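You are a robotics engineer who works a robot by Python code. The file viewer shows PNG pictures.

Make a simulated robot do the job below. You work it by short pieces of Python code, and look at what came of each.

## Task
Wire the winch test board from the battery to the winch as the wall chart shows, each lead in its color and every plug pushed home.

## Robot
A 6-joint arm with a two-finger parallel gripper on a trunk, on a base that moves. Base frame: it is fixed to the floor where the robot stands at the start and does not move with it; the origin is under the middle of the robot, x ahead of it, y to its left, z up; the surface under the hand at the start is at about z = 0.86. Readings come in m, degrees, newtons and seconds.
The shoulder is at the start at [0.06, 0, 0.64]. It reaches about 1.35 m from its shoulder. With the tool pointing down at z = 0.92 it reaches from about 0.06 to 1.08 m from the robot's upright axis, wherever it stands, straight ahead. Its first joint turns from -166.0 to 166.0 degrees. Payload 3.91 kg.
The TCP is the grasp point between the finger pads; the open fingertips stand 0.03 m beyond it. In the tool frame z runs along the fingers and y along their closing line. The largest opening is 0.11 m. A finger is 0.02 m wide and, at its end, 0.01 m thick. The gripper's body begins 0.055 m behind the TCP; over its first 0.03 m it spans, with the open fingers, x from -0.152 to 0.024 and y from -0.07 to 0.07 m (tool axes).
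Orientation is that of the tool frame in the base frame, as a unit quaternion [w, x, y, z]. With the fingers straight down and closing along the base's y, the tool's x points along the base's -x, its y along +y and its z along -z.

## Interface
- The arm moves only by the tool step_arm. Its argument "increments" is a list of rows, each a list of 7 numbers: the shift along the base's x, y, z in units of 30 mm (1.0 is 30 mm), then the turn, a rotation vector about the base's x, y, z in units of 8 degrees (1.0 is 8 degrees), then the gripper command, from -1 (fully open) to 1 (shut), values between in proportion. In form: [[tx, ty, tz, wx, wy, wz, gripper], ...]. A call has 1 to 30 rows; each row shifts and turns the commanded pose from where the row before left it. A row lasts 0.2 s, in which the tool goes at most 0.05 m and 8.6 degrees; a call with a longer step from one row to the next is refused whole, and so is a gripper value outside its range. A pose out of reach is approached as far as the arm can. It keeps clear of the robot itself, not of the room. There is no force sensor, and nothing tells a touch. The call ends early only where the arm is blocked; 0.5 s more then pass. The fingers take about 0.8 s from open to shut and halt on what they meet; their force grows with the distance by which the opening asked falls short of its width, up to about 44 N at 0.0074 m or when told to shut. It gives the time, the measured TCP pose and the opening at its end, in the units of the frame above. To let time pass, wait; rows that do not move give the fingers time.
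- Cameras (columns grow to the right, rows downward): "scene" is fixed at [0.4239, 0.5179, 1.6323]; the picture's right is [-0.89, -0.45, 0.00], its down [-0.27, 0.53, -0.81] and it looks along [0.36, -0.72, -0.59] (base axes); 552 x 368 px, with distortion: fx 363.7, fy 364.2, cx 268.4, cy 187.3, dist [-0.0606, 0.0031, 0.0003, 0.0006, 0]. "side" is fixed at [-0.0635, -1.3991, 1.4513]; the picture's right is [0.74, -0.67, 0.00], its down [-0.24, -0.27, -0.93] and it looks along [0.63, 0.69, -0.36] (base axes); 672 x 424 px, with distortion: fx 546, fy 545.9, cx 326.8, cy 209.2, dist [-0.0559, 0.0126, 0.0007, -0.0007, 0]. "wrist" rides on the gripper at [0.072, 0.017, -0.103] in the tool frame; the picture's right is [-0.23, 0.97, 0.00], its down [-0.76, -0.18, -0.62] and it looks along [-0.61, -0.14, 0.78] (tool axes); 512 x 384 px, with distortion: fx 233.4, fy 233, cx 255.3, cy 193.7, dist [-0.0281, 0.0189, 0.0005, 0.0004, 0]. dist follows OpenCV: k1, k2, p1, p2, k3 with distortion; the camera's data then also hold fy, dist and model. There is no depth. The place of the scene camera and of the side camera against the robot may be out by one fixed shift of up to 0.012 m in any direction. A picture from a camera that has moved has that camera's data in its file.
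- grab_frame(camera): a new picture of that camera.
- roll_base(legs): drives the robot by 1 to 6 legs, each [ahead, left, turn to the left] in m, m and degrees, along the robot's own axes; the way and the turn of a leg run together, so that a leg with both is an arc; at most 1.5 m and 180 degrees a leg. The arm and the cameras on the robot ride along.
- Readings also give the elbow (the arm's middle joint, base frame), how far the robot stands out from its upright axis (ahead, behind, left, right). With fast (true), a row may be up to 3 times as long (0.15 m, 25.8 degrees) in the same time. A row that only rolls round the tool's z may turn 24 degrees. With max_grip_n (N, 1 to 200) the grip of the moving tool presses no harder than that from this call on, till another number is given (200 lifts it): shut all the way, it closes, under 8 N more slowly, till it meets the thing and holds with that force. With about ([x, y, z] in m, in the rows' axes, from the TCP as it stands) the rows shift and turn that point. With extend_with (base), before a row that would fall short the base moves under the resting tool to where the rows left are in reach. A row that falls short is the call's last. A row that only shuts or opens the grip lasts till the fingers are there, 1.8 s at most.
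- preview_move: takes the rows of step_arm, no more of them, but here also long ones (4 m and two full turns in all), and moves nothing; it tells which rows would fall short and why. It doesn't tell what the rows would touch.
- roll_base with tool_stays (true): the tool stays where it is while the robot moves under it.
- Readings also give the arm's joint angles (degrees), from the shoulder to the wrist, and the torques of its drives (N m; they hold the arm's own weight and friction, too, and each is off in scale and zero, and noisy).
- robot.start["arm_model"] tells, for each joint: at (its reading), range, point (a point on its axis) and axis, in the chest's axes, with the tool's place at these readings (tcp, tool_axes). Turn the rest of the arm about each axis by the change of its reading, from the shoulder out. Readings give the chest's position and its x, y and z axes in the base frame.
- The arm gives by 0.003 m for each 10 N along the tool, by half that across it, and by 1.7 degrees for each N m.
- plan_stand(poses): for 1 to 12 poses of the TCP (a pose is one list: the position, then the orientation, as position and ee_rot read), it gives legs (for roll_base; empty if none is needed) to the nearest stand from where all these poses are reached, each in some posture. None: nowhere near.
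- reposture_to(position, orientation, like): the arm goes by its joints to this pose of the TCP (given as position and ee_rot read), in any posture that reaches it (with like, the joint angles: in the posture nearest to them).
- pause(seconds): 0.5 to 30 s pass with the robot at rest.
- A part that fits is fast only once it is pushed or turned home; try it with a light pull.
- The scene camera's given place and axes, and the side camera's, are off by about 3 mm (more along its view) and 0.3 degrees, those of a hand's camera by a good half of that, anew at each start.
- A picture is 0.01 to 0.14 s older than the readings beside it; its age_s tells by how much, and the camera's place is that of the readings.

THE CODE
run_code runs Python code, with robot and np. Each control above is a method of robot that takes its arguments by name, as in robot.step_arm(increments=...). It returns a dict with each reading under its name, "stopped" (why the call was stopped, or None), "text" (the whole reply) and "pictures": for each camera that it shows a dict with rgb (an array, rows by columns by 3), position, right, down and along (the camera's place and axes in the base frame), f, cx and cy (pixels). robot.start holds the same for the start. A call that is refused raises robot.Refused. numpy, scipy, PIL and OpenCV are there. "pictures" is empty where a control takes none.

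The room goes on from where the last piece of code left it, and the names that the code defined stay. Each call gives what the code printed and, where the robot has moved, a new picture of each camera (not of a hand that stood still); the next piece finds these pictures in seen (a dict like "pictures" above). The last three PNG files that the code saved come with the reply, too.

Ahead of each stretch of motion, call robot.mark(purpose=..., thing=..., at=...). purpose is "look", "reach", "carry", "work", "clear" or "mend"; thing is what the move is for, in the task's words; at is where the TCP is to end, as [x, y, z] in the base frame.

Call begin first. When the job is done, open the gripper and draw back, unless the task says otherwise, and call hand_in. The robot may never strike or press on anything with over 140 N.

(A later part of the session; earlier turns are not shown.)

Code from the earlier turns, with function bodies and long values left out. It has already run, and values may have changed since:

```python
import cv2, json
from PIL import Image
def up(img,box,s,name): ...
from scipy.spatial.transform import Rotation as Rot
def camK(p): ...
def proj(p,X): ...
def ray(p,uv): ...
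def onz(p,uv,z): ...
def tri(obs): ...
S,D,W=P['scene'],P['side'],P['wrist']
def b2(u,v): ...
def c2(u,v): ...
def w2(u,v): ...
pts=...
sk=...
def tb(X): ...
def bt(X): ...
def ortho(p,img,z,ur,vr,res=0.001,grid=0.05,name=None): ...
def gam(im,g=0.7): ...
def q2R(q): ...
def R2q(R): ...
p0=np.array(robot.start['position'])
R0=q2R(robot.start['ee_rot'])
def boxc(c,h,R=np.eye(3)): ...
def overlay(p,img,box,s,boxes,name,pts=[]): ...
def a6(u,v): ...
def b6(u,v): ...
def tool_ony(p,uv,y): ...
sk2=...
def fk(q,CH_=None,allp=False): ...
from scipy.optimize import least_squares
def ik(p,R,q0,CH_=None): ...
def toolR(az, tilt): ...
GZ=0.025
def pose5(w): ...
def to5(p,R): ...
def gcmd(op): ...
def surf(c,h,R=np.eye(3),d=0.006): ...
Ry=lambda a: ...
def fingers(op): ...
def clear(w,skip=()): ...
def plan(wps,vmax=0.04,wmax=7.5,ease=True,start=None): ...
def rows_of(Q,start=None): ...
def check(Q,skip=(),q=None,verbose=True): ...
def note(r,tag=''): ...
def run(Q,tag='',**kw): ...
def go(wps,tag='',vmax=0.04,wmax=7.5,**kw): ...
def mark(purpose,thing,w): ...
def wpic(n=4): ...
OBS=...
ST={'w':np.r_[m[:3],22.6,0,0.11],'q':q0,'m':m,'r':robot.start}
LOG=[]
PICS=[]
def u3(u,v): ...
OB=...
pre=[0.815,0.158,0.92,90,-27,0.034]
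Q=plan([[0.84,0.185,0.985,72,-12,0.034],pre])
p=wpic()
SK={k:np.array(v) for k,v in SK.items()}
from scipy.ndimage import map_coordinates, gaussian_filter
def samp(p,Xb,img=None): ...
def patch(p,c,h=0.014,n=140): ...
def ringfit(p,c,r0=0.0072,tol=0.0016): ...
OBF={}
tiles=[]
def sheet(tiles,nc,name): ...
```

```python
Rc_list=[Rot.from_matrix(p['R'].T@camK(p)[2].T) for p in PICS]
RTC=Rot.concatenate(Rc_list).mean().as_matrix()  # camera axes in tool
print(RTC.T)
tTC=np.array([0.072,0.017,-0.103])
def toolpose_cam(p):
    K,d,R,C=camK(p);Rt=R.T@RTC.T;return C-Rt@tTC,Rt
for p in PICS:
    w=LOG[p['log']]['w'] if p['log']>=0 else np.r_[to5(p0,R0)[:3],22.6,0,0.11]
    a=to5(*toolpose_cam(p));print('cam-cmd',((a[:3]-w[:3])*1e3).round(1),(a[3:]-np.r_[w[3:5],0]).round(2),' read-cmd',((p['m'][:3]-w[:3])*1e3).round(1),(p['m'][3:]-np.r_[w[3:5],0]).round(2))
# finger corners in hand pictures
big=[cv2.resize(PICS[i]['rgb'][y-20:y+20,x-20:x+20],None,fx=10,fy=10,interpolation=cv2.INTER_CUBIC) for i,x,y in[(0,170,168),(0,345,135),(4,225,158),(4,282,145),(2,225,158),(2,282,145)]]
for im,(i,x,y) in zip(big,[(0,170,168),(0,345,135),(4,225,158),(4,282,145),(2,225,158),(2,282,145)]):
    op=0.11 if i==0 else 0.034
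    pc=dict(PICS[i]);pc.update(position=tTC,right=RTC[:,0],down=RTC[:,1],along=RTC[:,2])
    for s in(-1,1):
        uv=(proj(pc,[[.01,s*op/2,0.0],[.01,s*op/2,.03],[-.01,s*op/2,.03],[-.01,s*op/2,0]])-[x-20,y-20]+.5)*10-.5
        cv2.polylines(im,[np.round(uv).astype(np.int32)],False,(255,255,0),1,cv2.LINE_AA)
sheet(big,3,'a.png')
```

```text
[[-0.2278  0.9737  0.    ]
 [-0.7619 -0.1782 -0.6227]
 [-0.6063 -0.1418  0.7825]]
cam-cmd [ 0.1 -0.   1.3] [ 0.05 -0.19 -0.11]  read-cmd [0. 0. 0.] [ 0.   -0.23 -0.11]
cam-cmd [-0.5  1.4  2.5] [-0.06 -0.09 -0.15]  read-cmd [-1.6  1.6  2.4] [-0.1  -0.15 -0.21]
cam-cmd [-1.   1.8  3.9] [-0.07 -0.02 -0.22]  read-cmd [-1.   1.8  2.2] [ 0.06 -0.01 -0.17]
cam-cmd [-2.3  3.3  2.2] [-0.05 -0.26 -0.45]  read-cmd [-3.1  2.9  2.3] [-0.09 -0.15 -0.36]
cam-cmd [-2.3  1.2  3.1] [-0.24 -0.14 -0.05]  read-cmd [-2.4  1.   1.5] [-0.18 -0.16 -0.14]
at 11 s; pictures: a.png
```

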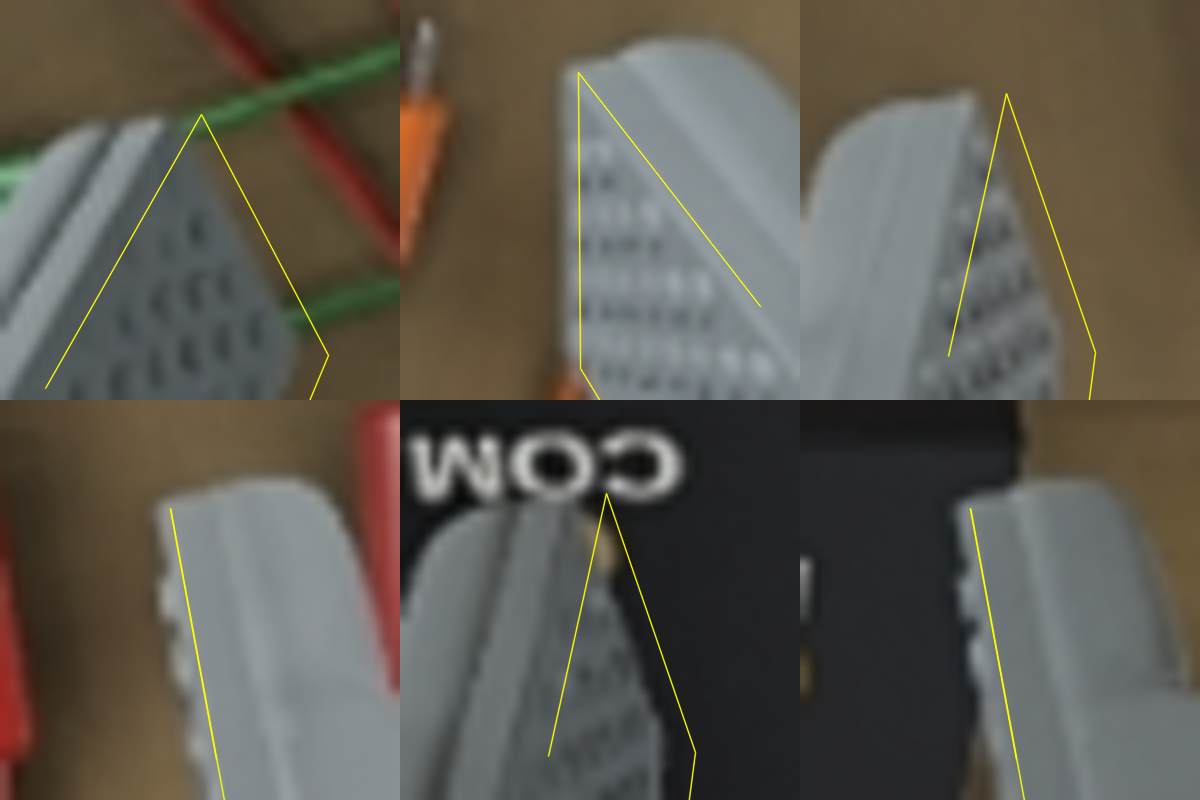

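```python
FING=[((166.35,159.55),1,-1,.1102),((179.35,183.35),-1,-1,.1102),((340.85,121.55),1,1,.1102),((341.35,151.05),-1,1,.1102),((221.85,146.95),1,-1,.0341),((230.75,172.75),-1,-1,.0341),((277.25,134.85),1,1,.0341)]
def fproj(K,d,R,C,X):
    Xc=(np.atleast_2d(X)-C)@R.T;x=Xc[:,0]/Xc[:,2];y=Xc[:,1]/Xc[:,2];r2=x*x+y*y;f=1+d[0]*r2+d[1]*r2*r2
    return np.c_[K[0,0]*(x*f+2*d[2]*x*y+d[3]*(r2+2*x*x))+K[0,2],K[1,1]*(y*f+d[2]*(r2+2*y*y)+2*d[3]*x*y)+K[1,2]]
KW,DW=camK(W)[:2]
rv=lambda v:Rot.from_rotvec(v).as_matrix()
for p in PICS: p.setdefault('raw',{k:p[k] for k in('position','right','down','along')})
def rawtool(p):
    q=dict(p);q.update(p['raw']);a,Ra=toolpose_cam(q)
    return a,Ra
GROUP={'r':['rIN','rCOM','rOUT'],'c':['cIN','cCOM','cOUT','B-','B+','MA','MB'],'w':['wA','wB'],'y':['IN+','IN-','OUT+','OUT-'],'b':['AUX','BAT'],'t':['bat+','bat-']}
FIX={'S':{},'D':{}}
for k,n in dict(recIN='rIN',recCOM='rCOM',recOUT='rOUT',wA='wA',wB='wB',cIN='cIN',cCOM='cCOM',cOUT='cOUT',cM2='MB',cM1='MA').items(): FIX['S'][n],FIX['D'][n]=sk[k]
FIX['S']['B-'],FIX['D']['B-']=sk['cB-'];FIX['S']['B+'],FIX['D']['B+']=sk['cB+']
for k in sk2: n=k.lstrip('y');FIX['S'][n],FIX['D'][n]=sk2[k]
EXTRA={}
for k,(a,b,c) in pts.items():
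    FIX['S']['p'+k],FIX['D']['p'+k]=a,b;OBF[(0,'p'+k)]=np.array(c);EXTRA['p'+k]=tb(tri([(S,a),(D,b)])[0])
SIG={(0,'p'+k):0.7 for k in pts};SIG.update({(3,'BAT'):0.6,(1,'AUX'):0.4,(1,'OUT+'):0.4})
def BA(verbose=True):
    global HE,FC,PADS
    names=list(SK)+list(EXTRA);pi=sorted({i for i,k in OBF});X0=np.array([{**SK,**EXTRA}[n] for n in names])
    base={i:rawtool(PICS[i]) for i in pi};cS,cD=camK(S),camK(D)
    byp={i:[k for j,k in OBF if j==i] for i in pi}
    def unpack(x):
        return x[:6],x[6:9],x[9:24],x[24:24+6*len(pi)].reshape(-1,6),X0+x[24+6*len(pi):].reshape(-1,3)*1e-3
    def wcam(he,i,dp):
        a,Ra=base[i];Rt=rv(np.radians(dp[3:]))@Ra;g=a+Ra[:,2]*(-0.05)+dp[:3]*1e-3;a=g+Rt[:,2]*0.05
        return (Rt@RTC@rv(np.radians(he[3:]))).T,a+Rt@(tTC+he[:3]*1e-3)
    def fcam(c,sh,d): return c[0],c[1],(c[2].T@rv(np.radians(d[3:]))).T,c[3]+(sh+d[:3])*1e-3
    def f(x,det=False):
        he,pad,fc,dp,X=unpack(x);Xd=dict(zip(names,X));r=[he[:3]/2.0,he[3:]/0.2,pad/0.5,fc[:3]/7,fc[3:6]/4,fc[6:9]/0.3,fc[9:12]/4,fc[12:15]/0.3,(dp[:,:3]/0.45).ravel(),(dp[:,3:]/0.08).ravel()];D_={}
        for j,i in enumerate(pi):
            R,C=wcam(he,i,dp[j]);e=fproj(KW,DW,R,C,bt(np.array([Xd[k] for k in byp[i]])))-np.array([OBF[(i,k)] for k in byp[i]])
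            r.append((e/np.array([SIG.get((i,k),0.15) for k in byp[i]])[:,None]).ravel());D_[i]=e
        Rc=(RTC@rv(np.radians(he[3:]))).T
        e=fproj(KW,DW,Rc,tTC+he[:3]*1e-3,np.array([[sx*(0.01+pad[0]*1e-3),sy*(op/2+pad[1]*1e-3),0.03+pad[2]*1e-3] for uv,sx,sy,op in FING]))-np.array([a[0] for a in FING]);r.append(e.ravel()/0.4);D_['f']=e
        for c,n,d in((cS,'S',fc[3:9]),(cD,'D',fc[9:15])):
            e=fproj(*fcam(c,fc[:3],d),bt(np.array([Xd[k] for k in FIX[n]])))-np.array(list(FIX[n].values()));r.append(e.ravel()/0.45);D_[n]=e
        for g in GROUP.values(): z=np.array([Xd[k][2] for k in g]);r.append((z-z.mean())/3e-5)
        for a,b in(('MA','B+'),('MB','B-'),('wA','wB'),('bat+','bat-'),('AUX','BAT')): r.append([(Xd[a][0]-Xd[b][0])/3e-4])
        r.append([(Xd['MA'][1]-Xd['MB'][1])/2e-4])
        return D_ if det else np.concatenate(r)
    s=least_squares(f,np.zeros(24+6*len(pi)+3*len(names)),loss='soft_l1',f_scale=2)
    he,pad,fc,dp,X=unpack(s.x);sd=np.sqrt(np.diag(np.linalg.inv(s.jac.T@s.jac)));HE=he;FC=fc;PADS=pad
    for n,x in zip(names,X): (SK if n in SK else EXTRA)[n]=x
    for j,i in enumerate(pi):
        R,C=wcam(he,i,dp[j]);PICS[i].update(position=C,right=R[0],down=R[1],along=R[2])
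    for c,n,d,src in((cS,'S',fc[3:9],S),(cD,'D',fc[9:15],D)):
        _,_,R,C=fcam(c,fc[:3],d);globals()[n+'c']=dict(src,position=C,right=R[0],down=R[1],along=R[2])
    if verbose:
        print('HE',he.round(2),'sd',sd[:6].round(2),'pads',pad.round(2),'fix',fc.round(1),'cost',round(s.cost,1))
        for i,e in f(s.x,True).items(): print(i,'rms',np.sqrt((e**2).mean()).round(2),'max',np.abs(e).max().round(2),dp[pi.index(i)].round(2) if i in pi else '')
        sdX=sd[24+6*len(pi):].reshape(-1,3)
        for n,x,q in zip(names,X,sdX): print(n,x,q.round(1))
BA()
```

```text
HE [ 0.43  1.32 -0.28 -0.3   0.1   0.08] sd [0.43 0.25 0.69 0.12 0.08 0.07] pads [-0.01  0.61 -0.55] fix [ 2.5 -1.2  0.6 -2.   0.6 -0.1  0.1 -0.  -0.2  2.9 -1.   0.3 -0.1 -0.1 -0.2] cost 62.6
0 rms 0.42 max 1.2 [ 0.23 -0.11  0.15 -0.03 -0.05 -0.  ]
1 rms 0.09 max 0.3 [-0.45  0.08  0.13  0.01  0.03  0.05]
2 rms 0.07 max 0.33 [ 0.1  -0.02 -0.21  0.03 -0.04 -0.01]
3 rms 0.09 max 0.18 [-0.05 -0.55  0.33 -0.03 -0.02 -0.12]
4 rms 0.06 max 0.09 [ 0.13  0.64 -0.42  0.02  0.02  0.07]
f rms 0.16 max 0.33 
S rms 0.33 max 0.91 
D rms 0.51 max 1.84 
rIN [ 0.9577 -0.1953  0.9078] [0.7 0.5 0.9]
rCOM [ 0.9578 -0.2354  0.9078] [0.7 0.5 0.9]
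rOUT [ 0.9578 -0.2755  0.9078] [0.8 0.6 0.9]
cIN [1.0044 0.014  0.9272] [0.7 0.4 0.9]
cCOM [ 1.0045 -0.03    0.9272] [0.7 0.5 0.9]
cOUT [ 1.0045 -0.074   0.9272] [0.7 0.4 0.9]
B- [1.0485 0.0201 0.9272] [0.7 0.4 0.9]
B+ [1.0905 0.0201 0.9272] [0.8 0.5 0.9]
MB [ 1.0485 -0.0802  0.9272] [0.8 0.4 0.9]
MA [ 1.0905 -0.0802  0.9272] [0.9 0.5 0.9]
wA [ 1.0797 -0.2052  0.98  ] [0.9 0.5 0.9]
wB [ 1.0797 -0.2454  0.98  ] [0.9 0.7 0.9]
IN+ [0.9993 0.192  0.9124] [0.7 0.5 0.9]
IN- [0.9571 0.1921 0.9124] [0.6 0.5 0.9]
OUT+ [0.9992 0.1382 0.9124] [0.7 0.4 0.9]
OUT- [0.9572 0.1381 0.9124] [0.6 0.4 0.9]
AUX [1.0871 0.2363 0.9099] [1.1 0.9 1.1]
BAT [1.0872 0.2763 0.9099] [1.1 1.  1.1]
bat+ [1.0685 0.3615 0.9662] [1.2 1.4 1.2]
bat- [1.0685 0.4651 0.9662] [1.2 1.6 1.2]
pK1a [ 0.6423 -0.4758  0.8661] [1.2 1.3 1.6]
pK1b [ 0.6473 -0.4322  0.8647] [1.2 1.3 1.6]
pR1a [ 0.6838 -0.3729  0.8666] [1.2 1.2 1.6]
pR1b [ 0.6534 -0.3461  0.8663] [1.2 1.2 1.6]
pK2a [ 0.6469 -0.2555  0.8662] [1.2 1.2 1.7]
pK2b [ 0.6487 -0.2098  0.8661] [1.1 1.2 1.7]
pYa [ 0.7577 -0.1167  0.8671] [1.2 1.3 1.6]
pYb [ 0.8103 -0.1233  0.8668] [1.2 1.3 1.5]
pOa [ 0.65   -0.0755  0.8647] [1.1 1.3 1.7]
at 11 s; pictures: none, as the robot has not moved
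```

```python
def calib(p):
    p.setdefault('raw',{k:p[k] for k in('position','right','down','along')})
    a,Ra=rawtool(p);R=(Ra@RTC@rv(np.radians(HE[3:]))).T
    p.update(position=a+Ra@(tTC+HE[:3]*1e-3),right=R[0],down=R[1],along=R[2]);return p
_wpic=wpic
def wpic(n=4):
    p=calib(_wpic(n));a=to5(*rawtool(p));p['c']=a;w=ST['w']
    print('   cam-cmd',((a[:3]-w[:3])*1e3).round(1),(a[3:]-np.r_[w[3:5],0]).round(2));return p
def intool(p):
    R=(RTC@rv(np.radians(HE[3:]))).T;q=dict(p);q.update(position=tTC+HE[:3]*1e-3,right=R[0],down=R[1],along=R[2]);return q
def sil(C,c,a,dims,parts='sfbpt',srange=(0.06,0.94)):
    rb,Lb,rp,Lp=dims;v=C-c;v=v-a*(v@a);dist=np.linalg.norm(v);e1=v/dist;e2=np.cross(a,e1);out=[]
    def side(r,s): return r*(e1*r/dist+s*e2*np.sqrt(1-(r/dist)**2))
    if 's' in parts:
        for s in(-1,1):
            for t in np.linspace(*srange,12): out.append((c-a*Lb*t+side(rb,s),e2*s,'s%d'%s))
    for key,cc,sg in(('f',c,1),('b',c-a*Lb,-1)):
        if key in parts:
            facing=((C-cc)@a)*sg>0
            for an in([-1.1,-.95,-.8,.8,.95,1.1] if (key=='b' or facing) else np.linspace(-1.0,1.0,9)):
                out.append((cc+rb*((-1 if facing else 1)*e1*np.cos(an)+e2*np.sin(an)),a*sg,key))
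    if 'p' in parts:
        for s in(-1,1):
            for t in np.linspace(0.002,Lp-rp,4): out.append((c+a*t+side(rp,s),e2*s,'p%d'%s))
    if 't' in parts:
        for an in(-.5,0,.5): n=a*np.cos(an)+e2*np.sin(an);out.append((c+a*(Lp-rp)+rp*n,n,'t'))
    return np.array([o[0] for o in out]),np.array([o[1] for o in out]),[o[2] for o in out]
def edgefit(p,model,x0,prior,parts='sfbpt',rng=(3,2,1.5,1.5),srange=(0.06,0.94),mask=None):
    K,d,R,C=camK(p);im=p['rgb'].astype(float);x=np.array(x0,float);x0=x.copy()
    for rg in rng:
        X,N,lab=sil(C,*model(x),parts,srange);uv=fproj(K,d,R,C,X);n=fproj(K,d,R,C,X+N*1e-4)-uv;n/=np.linalg.norm(n,axis=1)[:,None]
        s=np.linspace(-rg,rg,41);pp=uv[:,None]+n[:,None]*s[None,:,None]
        I=np.stack([map_coordinates(im[...,c],[pp[...,1],pp[...,0]],order=3,mode='nearest') for c in range(3)],-1)
        g=np.linalg.norm(np.gradient(I,axis=1),axis=2)/(s[1]-s[0])*np.exp(-0.5*(s/rg/1.2)**2);j=g.argmax(1);gm=g.max(1)
        w=np.maximum(g-0.6*gm[:,None],0)*(np.abs(s[None]-s[j][:,None])<1);o=(w*s).sum(1)/np.maximum(w.sum(1),1e-9)
        wt=np.clip(gm/25,0,1)*((j>0)&(j<40))*np.array([0.5 if l[0] in'pt' else 1 for l in lab])
        if mask is not None: wt=wt*mask(uv,lab)
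        tg=uv+n*o[:,None]
        def f(y): return np.r_[((fproj(K,d,R,C,sil(C,*model(y),parts,srange)[0])-tg)*n).sum(1)*wt/0.25,(y-x0)/prior]
        sol=least_squares(f,x,loss='soft_l1',f_scale=1.0);x=sol.x
    uv=fproj(K,d,R,C,sil(C,*model(x),parts,srange)[0]);cx,cy=np.round(uv.mean(0)).astype(int);h=45;sc=6
    pad=cv2.copyMakeBorder(p['rgb'],h,h,h,h,0);t=cv2.resize(gam(pad[cy:cy+2*h,cx:cx+2*h],0.8),None,fx=sc,fy=sc,interpolation=cv2.INTER_CUBIC)
    for q,w_ in zip((uv-[cx-h,cy-h]+.5)*sc-.5,wt): cv2.circle(t,tuple(np.round(q).astype(int)),2,(0,255,255) if w_>0.2 else (255,0,255),-1)
    return x,np.sqrt(np.diag(np.linalg.inv(sol.jac.T@sol.jac))),float(np.median(np.abs(sol.fun[:len(wt)][wt>0.2]))*0.25),t
ZT=0.860
def hd(h,el=0): return np.array([np.cos(np.radians(h))*np.cos(np.radians(el)),np.sin(np.radians(h))*np.cos(np.radians(el)),np.sin(np.radians(el))])
c=tb(onz(PICS[4],(150+615/6,50+473/6),0.8665));b=tb(onz(PICS[4],(150+650/6,50+670/6),0.8665));print(c,b,np.linalg.norm(c-b))
h0=np.degrees(np.arctan2(*(c-b)[[1,0]]))
x,sd,e,t=edgefit(PICS[4],lambda x:(bt([x[0]/1e3,x[1]/1e3,0.8665]),bt(hd(x[2])),x[3:7]/1e3),[c[0]*1e3,c[1]*1e3,h0,6.5,29,2.8,10],np.array([5,5,10,2,5,1,3.]))
print(x,sd,e);sheet([t],1,'a.png')
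```

```text
[0.8145 0.1377 0.8665] [0.8154 0.1658 0.8665] 0.028177692623664093
[814.1008 137.72   -90.7098   5.3355  26.4843   2.3822   9.5674] [0.1073 0.0986 0.3968 0.0573 0.1541 0.3567 0.3208] 0.18048196004255368
at 11 s; pictures: a.png
```

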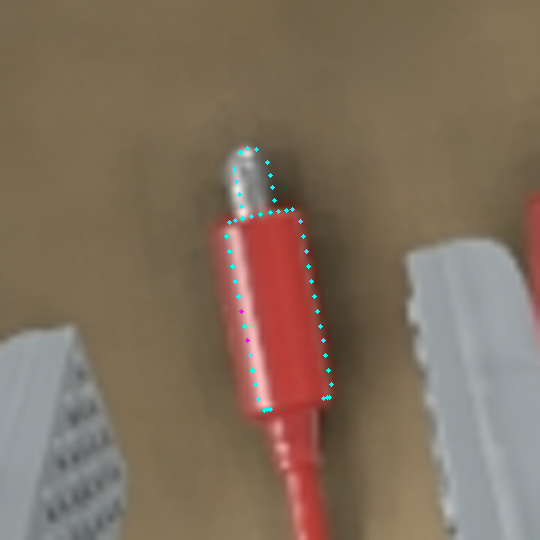

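```python
def edgefit(p,model,x0,prior,parts='sfbpt',rng=(3.5,2.5,2.2,2.2),srange=(0.08,0.92),mask=None,h=45):
    K,d,R,C=camK(p);im=p['rgb'].astype(float);x=np.array(x0,float);x0=x.copy()
    def smp(pp): return np.stack([map_coordinates(im[...,c],[pp[...,1],pp[...,0]],order=1,mode='nearest') for c in range(3)],-1)
    for rg in rng:
        X,N,lab=sil(C,*model(x),parts,srange);uv=fproj(K,d,R,C,X);n=fproj(K,d,R,C,X+N*1e-4)-uv;n/=np.linalg.norm(n,axis=1)[:,None]
        s=np.linspace(rg,-rg,61);I=smp(uv[:,None]+n[:,None]*s[None,:,None])
        bg=I[:,:3].mean(1);dist=np.linalg.norm(I-bg[:,None],axis=2)
        c,a,dims=model(x);fg=np.median(smp(fproj(K,d,R,C,np.array([c-a*dims[1]*t for t in np.linspace(.1,.7,9)]))),0)
        o=np.zeros(len(X));wt=np.zeros(len(X))
        for i,l in enumerate(lab):
            top=min(dist[i].max(),np.linalg.norm(fg-bg[i])) if l[0] not in'pt' else min(dist[i].max(),70)
            j=np.argmax(dist[i]>0.5*top)
            if j>0 and top>12:
                o[i]=s[j-1]+(s[j]-s[j-1])*(0.5*top-dist[i,j-1])/(dist[i,j]-dist[i,j-1]);wt[i]=min(1,top/45)*(0.4 if l[0] in'pt' else 1)
        if mask is not None: wt=wt*mask(uv,lab)
        tg=uv+n*o[:,None]
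        def f(y): return np.r_[((fproj(K,d,R,C,sil(C,*model(y),parts,srange)[0])-tg)*n).sum(1)*wt/0.25,(y-x0)/prior]
        sol=least_squares(f,x,loss='soft_l1',f_scale=1.0);x=sol.x
    uv=fproj(K,d,R,C,sil(C,*model(x),parts,srange)[0]);cx,cy=np.round(uv.mean(0)).astype(int);sc=270//h
    pad=cv2.copyMakeBorder(p['rgb'],h,h,h,h,0);t=cv2.resize(gam(pad[cy:cy+2*h,cx:cx+2*h],0.8),None,fx=sc,fy=sc,interpolation=cv2.INTER_CUBIC)
    for q,w_ in zip((uv-[cx-h,cy-h]+.5)*sc-.5,wt): cv2.circle(t,tuple(np.round(q).astype(int)),2,(0,255,255) if w_>0.2 else (255,0,255),-1)
    return x,np.sqrt(np.diag(np.linalg.inv(sol.jac.T@sol.jac))),round(float(np.median(np.abs(sol.fun[:len(wt)][wt>0.2]))*0.25),2),t
x,sd,e,t=edgefit(PICS[4],lambda x:(bt([x[0]/1e3,x[1]/1e3,0.8665]),bt(hd(x[2])),x[3:7]/1e3),[c[0]*1e3,c[1]*1e3,h0,6.5,28,2.8,10],np.array([5,5,10,2,5,1,3.]))
print(x,sd,e);sheet([t],1,'a.png')
for i,uv in[(3,u3(1302,350))]: print('board corner',tb(tri([(PICS[3],uv),(Sc,b2(178,690)),(Dc,c2(341,180))])[0]))
print('table corner',tb(tri([(Sc,b2(1403,302)),(PICS[0],w2(48,36))])[0]))
```

```text
[814.9497 137.6931 -91.403    6.2978  27.0844   2.8106  10.0523] [0.1014 0.1036 0.3511 0.0563 0.1452 0.2275 0.3342] 0.14
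board corner [0.8961 0.5063 0.8684]
table corner [ 0.5934 -0.5311  0.8692]
at 11 s; pictures: a.png
```

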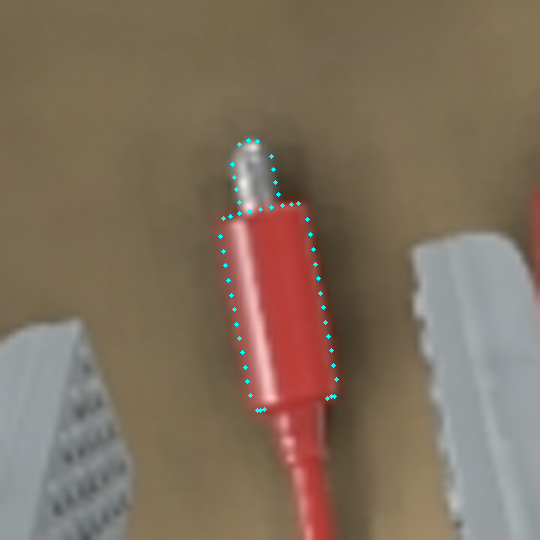

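```python
OBS['table']=([0.58,-0.57,0.8],[1.17,1.5,0.860]);OBS['board']=([0.893,-0.51,0.85],[1.15,0.52,0.872])
DIM=np.array([0.0064,0.0275,0.0028,0.010])
w=[0.8175,0.1515,0.8680,88.8,-27,0.030]
Q=plan([w],vmax=0.02);check(Q)
run(Q,'atR3a');p=wpic()
x5,sd,e,t=edgefit(p,lambda x:(bt([x[0]/1e3,x[1]/1e3,0.8665]),bt(hd(x[2])),x[3:7]/1e3),x,np.array([5,5,10,2,5,1,3.]))
print(x5,sd,e);sheet([t],1,'a.png')
```

```text
5 rows; clearance [((-0.001, 4), ('fing', 'table')), ((0.0192, 4), ('brk', 'table')), ((0.0394, 4), ('body', 'conn')), ((0.041, 4), ('brk', 'board')), ((0.051, 2), ('fing', 'board'))] 
  q end [  6.  21.   0.  84. -26.  84. -67.] max dq [0. 0. 0. 1. 0. 1. 1.]
[4 atR3a] t=12.3 meas [0.8166 0.1511 0.8695] [ 88.6 -27.2   0.2] err mm [-0.9 -0.4  1.5] op 0.0306 stop None tq [1.8, -43.68, -1.03, -23.01, -0.09, 0.15, 0.43]
pic 5
   cam-cmd [-1.2  2.2  3.3] [-0.05 -0.1   0.07]
Traceback (most recent call last):
  File "code16", line 7, in <module>
    x5,sd,e,t=edgefit(p,lambda x:(bt([x[0]/1e3,x[1]/1e3,0.8665]),bt(hd(x[2])),x[3:7]/1e3),x,np.array([5,5,10,2,5,1,3.]))
              ~~~~~~~^^^^^^^^^^^^^^^^^^^^^^^^^^^^^^^^^^^^^^^^^^^^^^^^^^^^^^^^^^^^^^^^^^^^^^^^^^^^^^^^^^^^^^^^^^^^^^^^^^^
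  File "code15", line 19, in edgefit
    sol=least_squares(f,x,loss='soft_l1',f_scale=1.0);x=sol.x
  File "code15", line 18, in f
    def f(y): return np.r_[((fproj(K,d,R,C,sil(C,*model(y),parts,srange)[0])-tg)*n).sum(1)*wt/0.25,(y-x0)/prior]
                             ~~~~~~~~~~~~~~~~~~~~~~~~~~~~~~~~~~~~~~~~~~~~~~~^~~
ValueError: operands could not be broadcast together with shapes (47,2) (50,2)
at 12 s; pictures: scene, wrist, side
```

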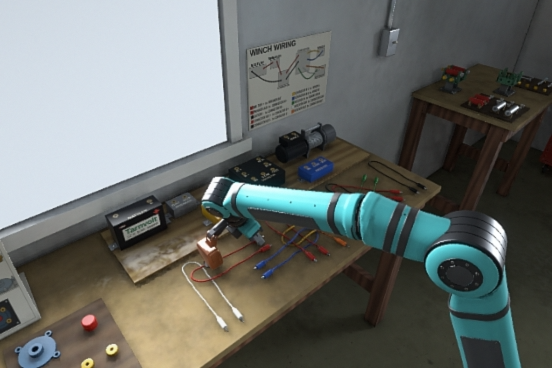

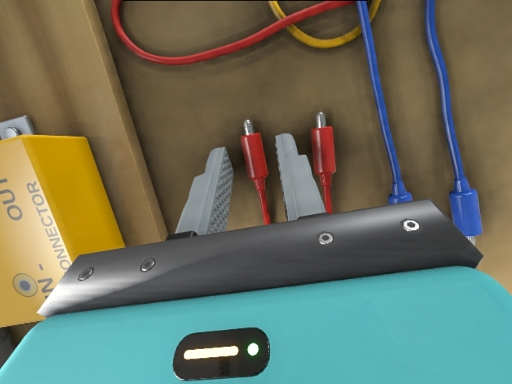

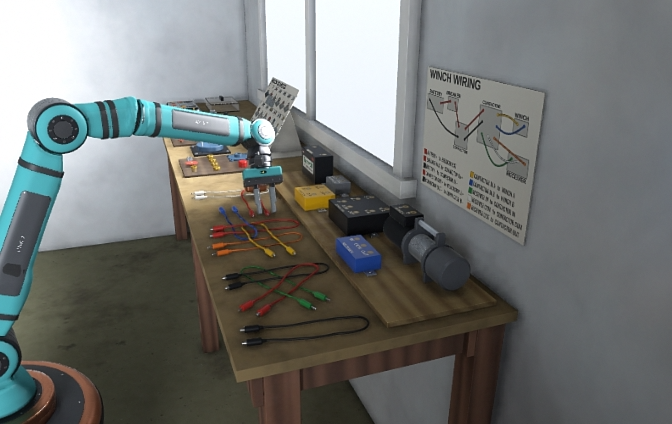

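```python
def sil(C,c,a,dims,parts='sfbpt',srange=(0.06,0.94)):
    rb,Lb,rp,Lp=dims;v=C-c;v=v-a*(v@a);dist=np.linalg.norm(v);e1=v/dist;e2=np.cross(a,e1);out=[]
    def side(r,s): return r*(e1*r/dist+s*e2*np.sqrt(1-(r/dist)**2))
    if 's' in parts:
        for s in(-1,1):
            for t in np.linspace(*srange,12): out.append((c-a*Lb*t+side(rb,s),e2*s,'s%d'%s))
    for key,cc,sg in(('f',c,1),('b',c-a*Lb,-1)):
        if key in parts:
            facing=((C-cc)@a)*sg>0
            for an in[-1.0,-.85,-.7,.7,.85,1.0]:
                out.append((cc+rb*((-1 if facing else 1)*e1*np.cos(an)+e2*np.sin(an)),a*sg,key))
    if 'p' in parts:
        for s in(-1,1):
            for t in np.linspace(0.002,Lp-rp,4): out.append((c+a*t+side(rp,s),e2*s,'p%d'%s))
    if 't' in parts:
        for an in(-.5,0,.5): n=a*np.cos(an)+e2*np.sin(an);out.append((c+a*(Lp-rp)+rp*n,n,'t'))
    return np.array([o[0] for o in out]),np.array([o[1] for o in out]),[o[2] for o in out]
T=[]
for z in(0.8665,):
  for i in(4,5):
    xx,sd,e,t=edgefit(PICS[i],lambda x:(bt([x[0]/1e3,x[1]/1e3,z]),bt(hd(x[2])),x[3:7]/1e3),x,np.array([5,5,10,2,5,1,3.]));print(i,xx,e);T.append(t)
sheet(T,2,'a.png')
print('other plug pin',tb(tri([(PICS[4],(150+930/6,50+376/6)),(PICS[5],(320.5,111.8))])[0]))
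print('this',tb(tri([(PICS[4],(150+604/6,50+404/6)),(PICS[5],(247.8,119.5))])[0]))
print(PICS[5]['c'])
```

```text
4 [814.9414 137.7196 -91.4419   6.2985  27.169    2.8102  10.0822] 0.14
5 [815.171  138.4696 -89.8685   5.9525  27.7406   2.8641   9.5155] 0.23
other plug pin [0.7694 0.1347 0.8643]
this [0.8064 0.1383 0.943 ]
[  0.8163   0.1537   0.8713  88.7492 -27.1041   0.0705]
at 12 s; pictures: a.png
```

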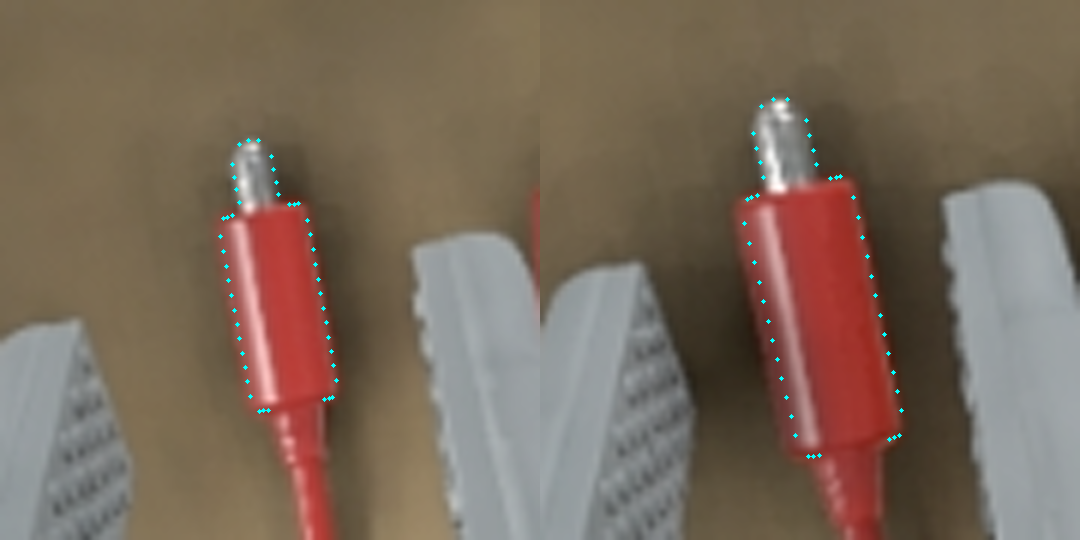

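```python
def grip(op,tag='',**kw):
    w=ST['w'].copy();w[5]=op;return run(np.array([w]),tag,**kw)
grip(0,'close');p=wpic()
up(p['rgb'],(190,90,330,230),7,'a.png')
```

```text
[5 close] t=12.9 meas [0.8165 0.1524 0.871 ] [ 88.8 -26.9  -0.3] err mm [-1.   0.9  3. ] op 0.0113 stop None tq [0.76, -44.75, -1.26, -22.65, -0.03, 0.09, 0.53]
pic 6
   cam-cmd [-0.5  0.9  2.9] [-0.11  0.24 -0.12]
at 13 s; pictures: scene, wrist, side, a.png
```

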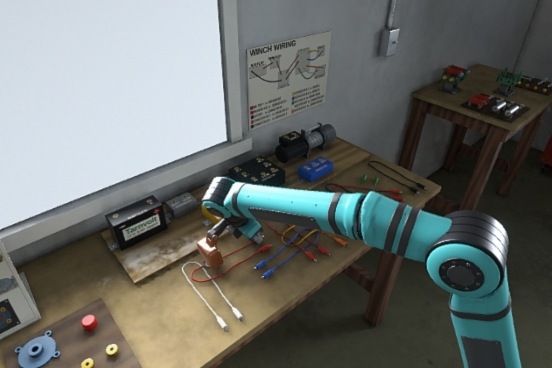

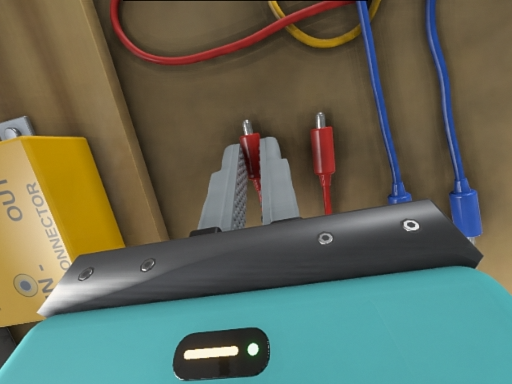

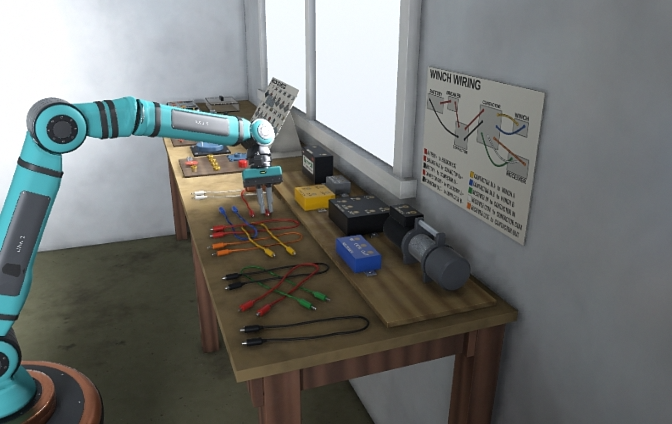

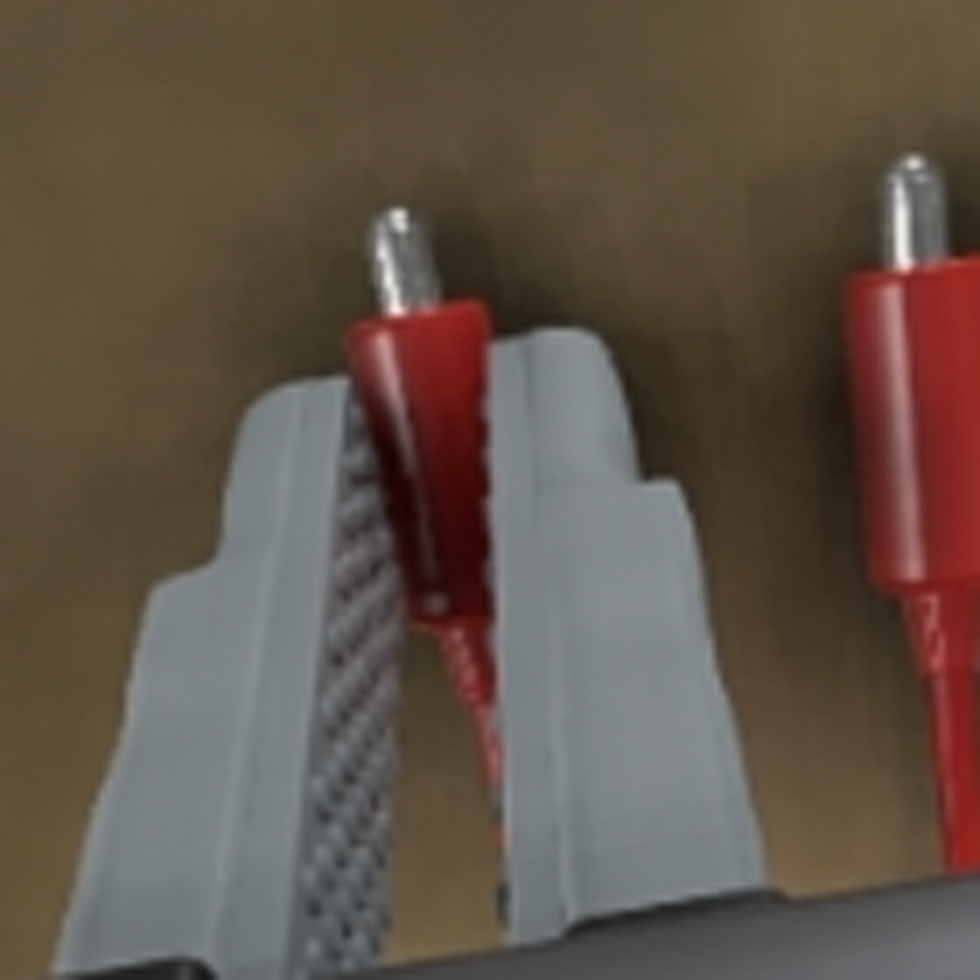

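```python
mid=[1.02,0.275,0.985,14,42,0]
hov=[1.083,0.275,0.945,8,63,0]
Q1=plan([[0.825,0.165,0.93,82,-20,0],[0.91,0.23,1.0,45,10,0],mid]);qs=check(Q1)
Q2=plan([hov,[1.083,0.275,0.92,8,63,0]],start=mid);check(Q2,q=qs[-1])
mark('carry','red lead plug to breaker BAT',[1.083,0.275,0.923,8,63,0])
run(Q1,'midBAT');p=wpic()
up(p['rgb'],(130,20,400,230),5,'a.png');up(robot.grab_frame(camera='scene')['pictures']['scene']['rgb'],(90,130,330,330),5,'b.png')
```

```text
16 rows; clearance [((0.0161, 0), ('fing', 'table')), ((0.0402, 0), ('brk', 'table')), ((0.0452, 0), ('brk', 'board')), ((0.0464, 15), ('fing', 'batt')), ((0.0478, 0), ('body', 'conn'))] 
  q end [ 8. 25.  0. 70. -1. 43.  1.] max dq [1. 1. 0. 4. 5. 7. 6.]
6 rows; clearance [((-0.0022, 5), ('fing', 'brkr')), ((0.019, 5), ('cam', 'board')), ((0.0218, 5), ('neck', 'conn')), ((0.0219, 5), ('body', 'conn')), ((0.0288, 4), ('body', 'batt'))] 
  q end [  7.  28.   0.  79. -33.  12.  36.] max dq [ 0.  1.  0.  2. 11.  8. 12.]
[6 midBAT] t=16.6 meas [1.02   0.2764 0.9862] [14.  42.1 -0. ] err mm [-0.   1.4  1.2] op 0.0113 stop None tq [0.68, -50.05, -1.01, -24.58, 0.25, -1.17, 0.5]
pic 7
   cam-cmd [-0.3  0.8  1.7] [-0.09 -0.01 -0.12]
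at 17 s; pictures: scene, wrist, side, a.png, b.png
```

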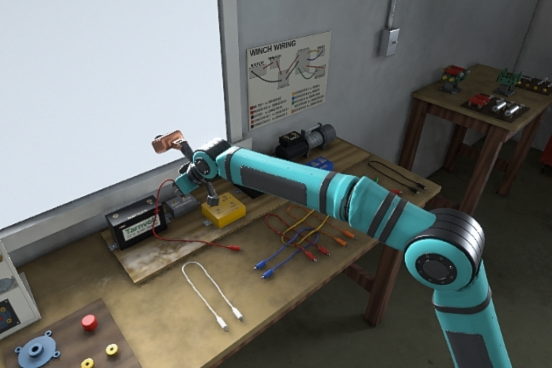

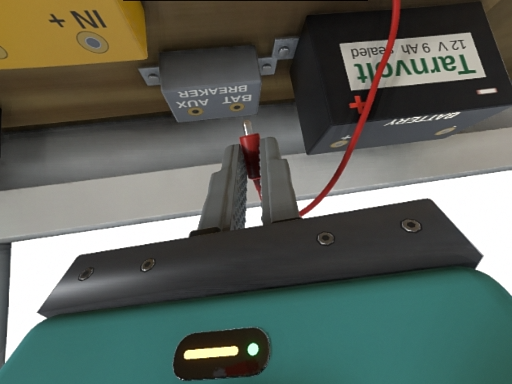

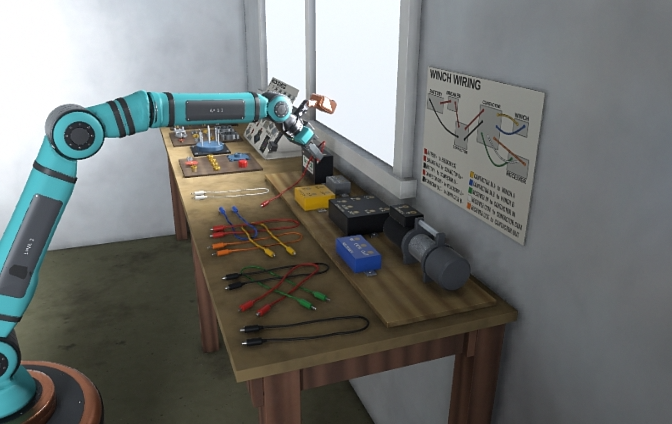

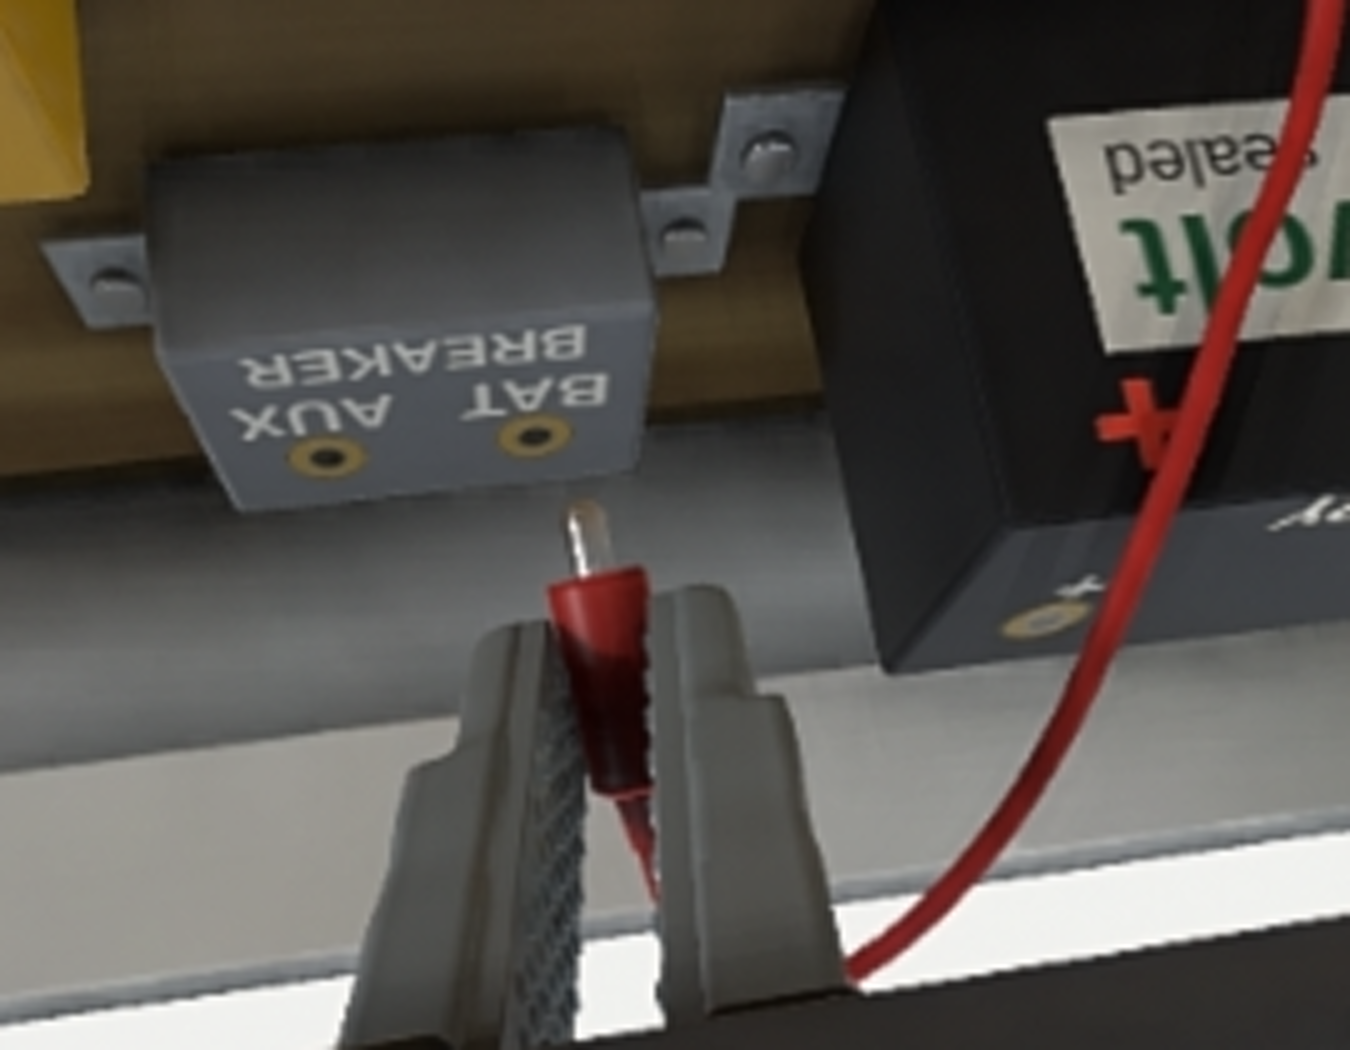

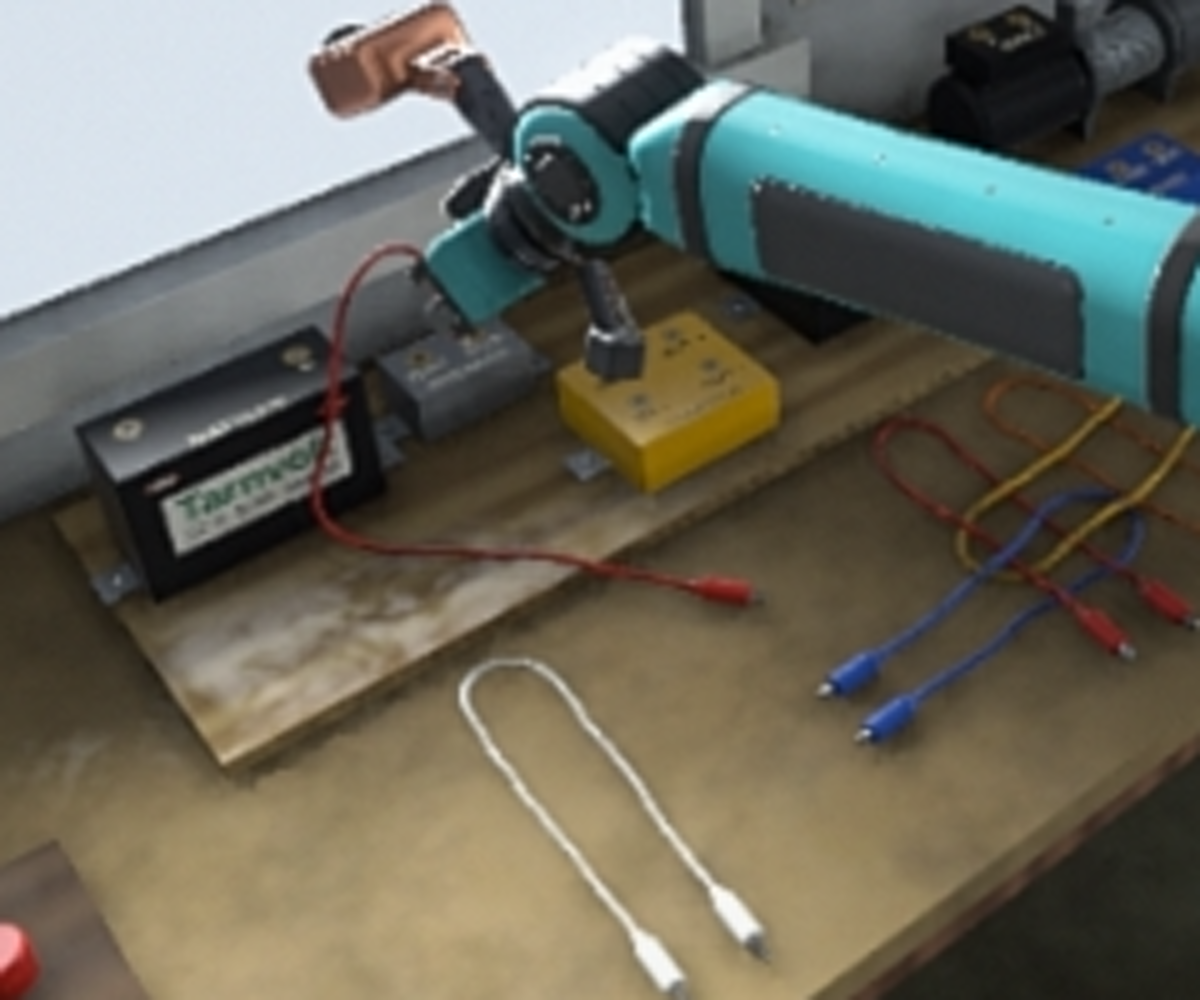

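```python
def addobs(i,keys,sig=0.15,show=None,guess={}):
    tiles=[]
    for k in keys:
        c=SK[k] if k not in guess else tb(onz(PICS[i],guess[k],SK[k][2]))
        c,r,e=ringfit(PICS[i],c,tol=0.0026);c,r,e=ringfit(PICS[i],c)
        OBF[(i,k)]=proj(PICS[i],bt(c))[0];SIG[(i,k)]=sig*max(1,e/0.12);print(i,k,'d mm',((c-SK[k])*1e3).round(1),'r',round(r,2),'e',round(e,2))
        t=patch(PICS[i],c);cv2.circle(t,(int(69.5*16),int(69.5*16)),int(r*5*16),(0,255,0),1,cv2.LINE_AA,4);cv2.putText(t,'%d %s'%(i,k),(2,12),0,0.45,(255,0,255),1);tiles.append(t)
    if show: sheet(tiles,len(tiles),show)
addobs(7,['AUX','BAT','IN+','bat+','bat-'],show='a.png',guess={'bat+':(339,143.5),'bat-':(444,131),'IN+':(92,42),'BAT':(236.6,106.8),'AUX':(195,111)})
addobs(5,['IN-'],guess={'IN-':(25,285)},sig=0.3)
BA()
```

```text
7 AUX d mm [-0.1 -0.7  0. ] r 6.74 e 0.08
7 BAT d mm [-0.2 -0.8  0. ] r 6.8 e 0.11
7 IN+ d mm [0.7 1.  0. ] r 7.75 e 0.08
7 bat+ d mm [ 0.  -2.4  0. ] r 7.21 e 0.13
7 bat- d mm [-0.1 -1.5  0. ] r 7.32 e 0.18
5 IN- d mm [1.  1.4 0. ] r 6.93 e 0.06
HE [ 0.38  1.4  -0.04 -0.35  0.07  0.12] sd [0.37 0.23 0.61 0.12 0.07 0.06] pads [-0.03  0.54 -0.62] fix [ 3.4 -1.6 -0.8 -1.   0.7 -0.5  0.1  0.1 -0.1  2.1 -1.3  0.2 -0.  -0.1 -0.2] cost 73.0
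0 rms 0.42 max 1.21 [ 0.3  -0.09  0.13 -0.02 -0.06  0.01]
1 rms 0.06 max 0.25 [-0.58 -0.04  0.02 -0.01  0.05  0.03]
2 rms 0.08 max 0.39 [ 0.41 -0.03 -0.33  0.01 -0.   -0.03]
3 rms 0.21 max 0.5 [ 0.35 -0.34  0.53 -0.01 -0.05 -0.14]
4 rms 0.06 max 0.09 [ 0.41  0.86 -0.34  0.04  0.01  0.08]
5 rms 0.13 max 0.18 [-0.35 -0.59 -0.47  0.    0.04 -0.05]
7 rms 0.04 max 0.07 [-0.71  0.4   0.51  0.   -0.01  0.03]
f rms 0.17 max 0.28 
S rms 0.32 max 0.95 
D rms 0.53 max 1.93 
rIN [ 0.9582 -0.1956  0.9073] [0.6 0.4 0.8]
rCOM [ 0.9582 -0.2358  0.9073] [0.7 0.5 0.8]
rOUT [ 0.9582 -0.276   0.9073] [0.7 0.6 0.8]
cIN [1.0052 0.014  0.9267] [0.6 0.4 0.7]
cCOM [ 1.0052 -0.0302  0.9267] [0.6 0.4 0.7]
cOUT [ 1.0052 -0.0742  0.9267] [0.6 0.4 0.7]
B- [1.0493 0.02   0.9267] [0.6 0.4 0.7]
B+ [1.0915 0.02   0.9267] [0.7 0.4 0.7]
MB [ 1.0493 -0.0805  0.9267] [0.7 0.4 0.7]
MA [ 1.0915 -0.0805  0.9267] [0.8 0.4 0.7]
wA [ 1.0803 -0.2057  0.9797] [0.8 0.5 0.8]
wB [ 1.0802 -0.2459  0.9797] [0.8 0.6 0.8]
IN+ [1.0007 0.1926 0.9116] [0.6 0.3 0.7]
IN- [0.9582 0.1926 0.9116] [0.5 0.3 0.7]
OUT+ [1.0004 0.1384 0.9116] [0.6 0.3 0.7]
OUT- [0.9582 0.1384 0.9116] [0.5 0.3 0.7]
AUX [1.0875 0.2357 0.9098] [0.8 0.4 0.8]
BAT [1.0877 0.2758 0.9098] [0.8 0.5 0.8]
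bat+ [1.0682 0.3594 0.9667] [0.9 0.7 0.7]
bat- [1.0683 0.4642 0.9667] [0.9 1.1 0.8]
pK1a [ 0.6429 -0.4761  0.8653] [1.2 1.3 1.5]
pK1b [ 0.6479 -0.4325  0.8638] [1.1 1.2 1.5]
pR1a [ 0.6845 -0.3731  0.8658] [1.2 1.2 1.5]
pR1b [ 0.6541 -0.3462  0.8654] [1.1 1.2 1.6]
pK2a [ 0.6476 -0.2555  0.8654] [1.2 1.1 1.6]
pK2b [ 0.6495 -0.2097  0.8653] [1.1 1.1 1.6]
pYa [ 0.7586 -0.1166  0.8664] [1.2 1.3 1.5]
pYb [ 0.8111 -0.1232  0.8662] [1.2 1.3 1.4]
pOa [ 0.6509 -0.0752  0.864 ] [1.1 1.3 1.7]
at 17 s; pictures: a.png
```

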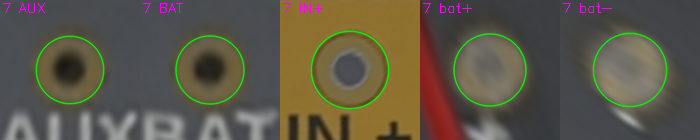

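```python
def axes(t1):
    # pin direction and 'forward' direction in the tool frame for a pick tilt t1 (negative)
    t=np.radians(-t1);return np.array([np.cos(t),0,np.sin(t)]),np.array([-np.sin(t),0,np.cos(t)])
def inhand(p,t1,f,parts='fpt',s0=0.0146):
    a,fw=axes(t1);G=np.array([0,0,GZ])
    def mask(uv,lab): return np.ones(len(lab))
    x,sd,e,t=edgefit(intool(p),lambda x:(G+a*x[0]/1e3+fw*f+np.array([0,x[1]/1e3,0]),a,DIM),[s0*1e3,0],np.array([5,2.]),parts=parts,h=27)
    return x,e,t
T=[]
for i in(6,7):
    xx,e,t=inhand(PICS[i],-27,0.0049);print(xx,e);T.append(t)
sheet(T,2,'a.png')
hov=[1.0833,0.2737,0.9375,11,63,0]
Q=plan([[1.07,0.274,0.962,11.5,58,0],hov],vmax=0.025,wmax=5);check(Q)
run(Q,'hovBAT');p=wpic()
up(p['rgb'],(170,60,330,200),8,'b.png')
```

```text
[15.4636 -0.1263] 0.15
[14.8332  0.1733] 0.08
6 rows; clearance [((0.0153, 5), ('fing', 'brkr')), ((0.0275, 5), ('cam', 'conn')), ((0.0293, 5), ('fing', 'sill')), ((0.0332, 5), ('body', 'batt')), ((0.0424, 3), ('fing', 'batt'))] 
  q end [  8.  27.   0.  78. -15.  12.  16.] max dq [0. 1. 0. 2. 4. 7. 4.]
[7 hovBAT] t=18.4 meas [1.0835 0.2762 0.9377] [10.9 62.9  0.2] err mm [0.2 2.5 0.2] op 0.0114 stop None tq [0.87, -51.58, -0.52, -24.39, 0.29, -1.2, 0.47]
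pic 8
   cam-cmd [-2.2  1.1  1.4] [-0.16 -0.14  0.17]
at 18 s; pictures: scene, wrist, side, a.png, b.png
```

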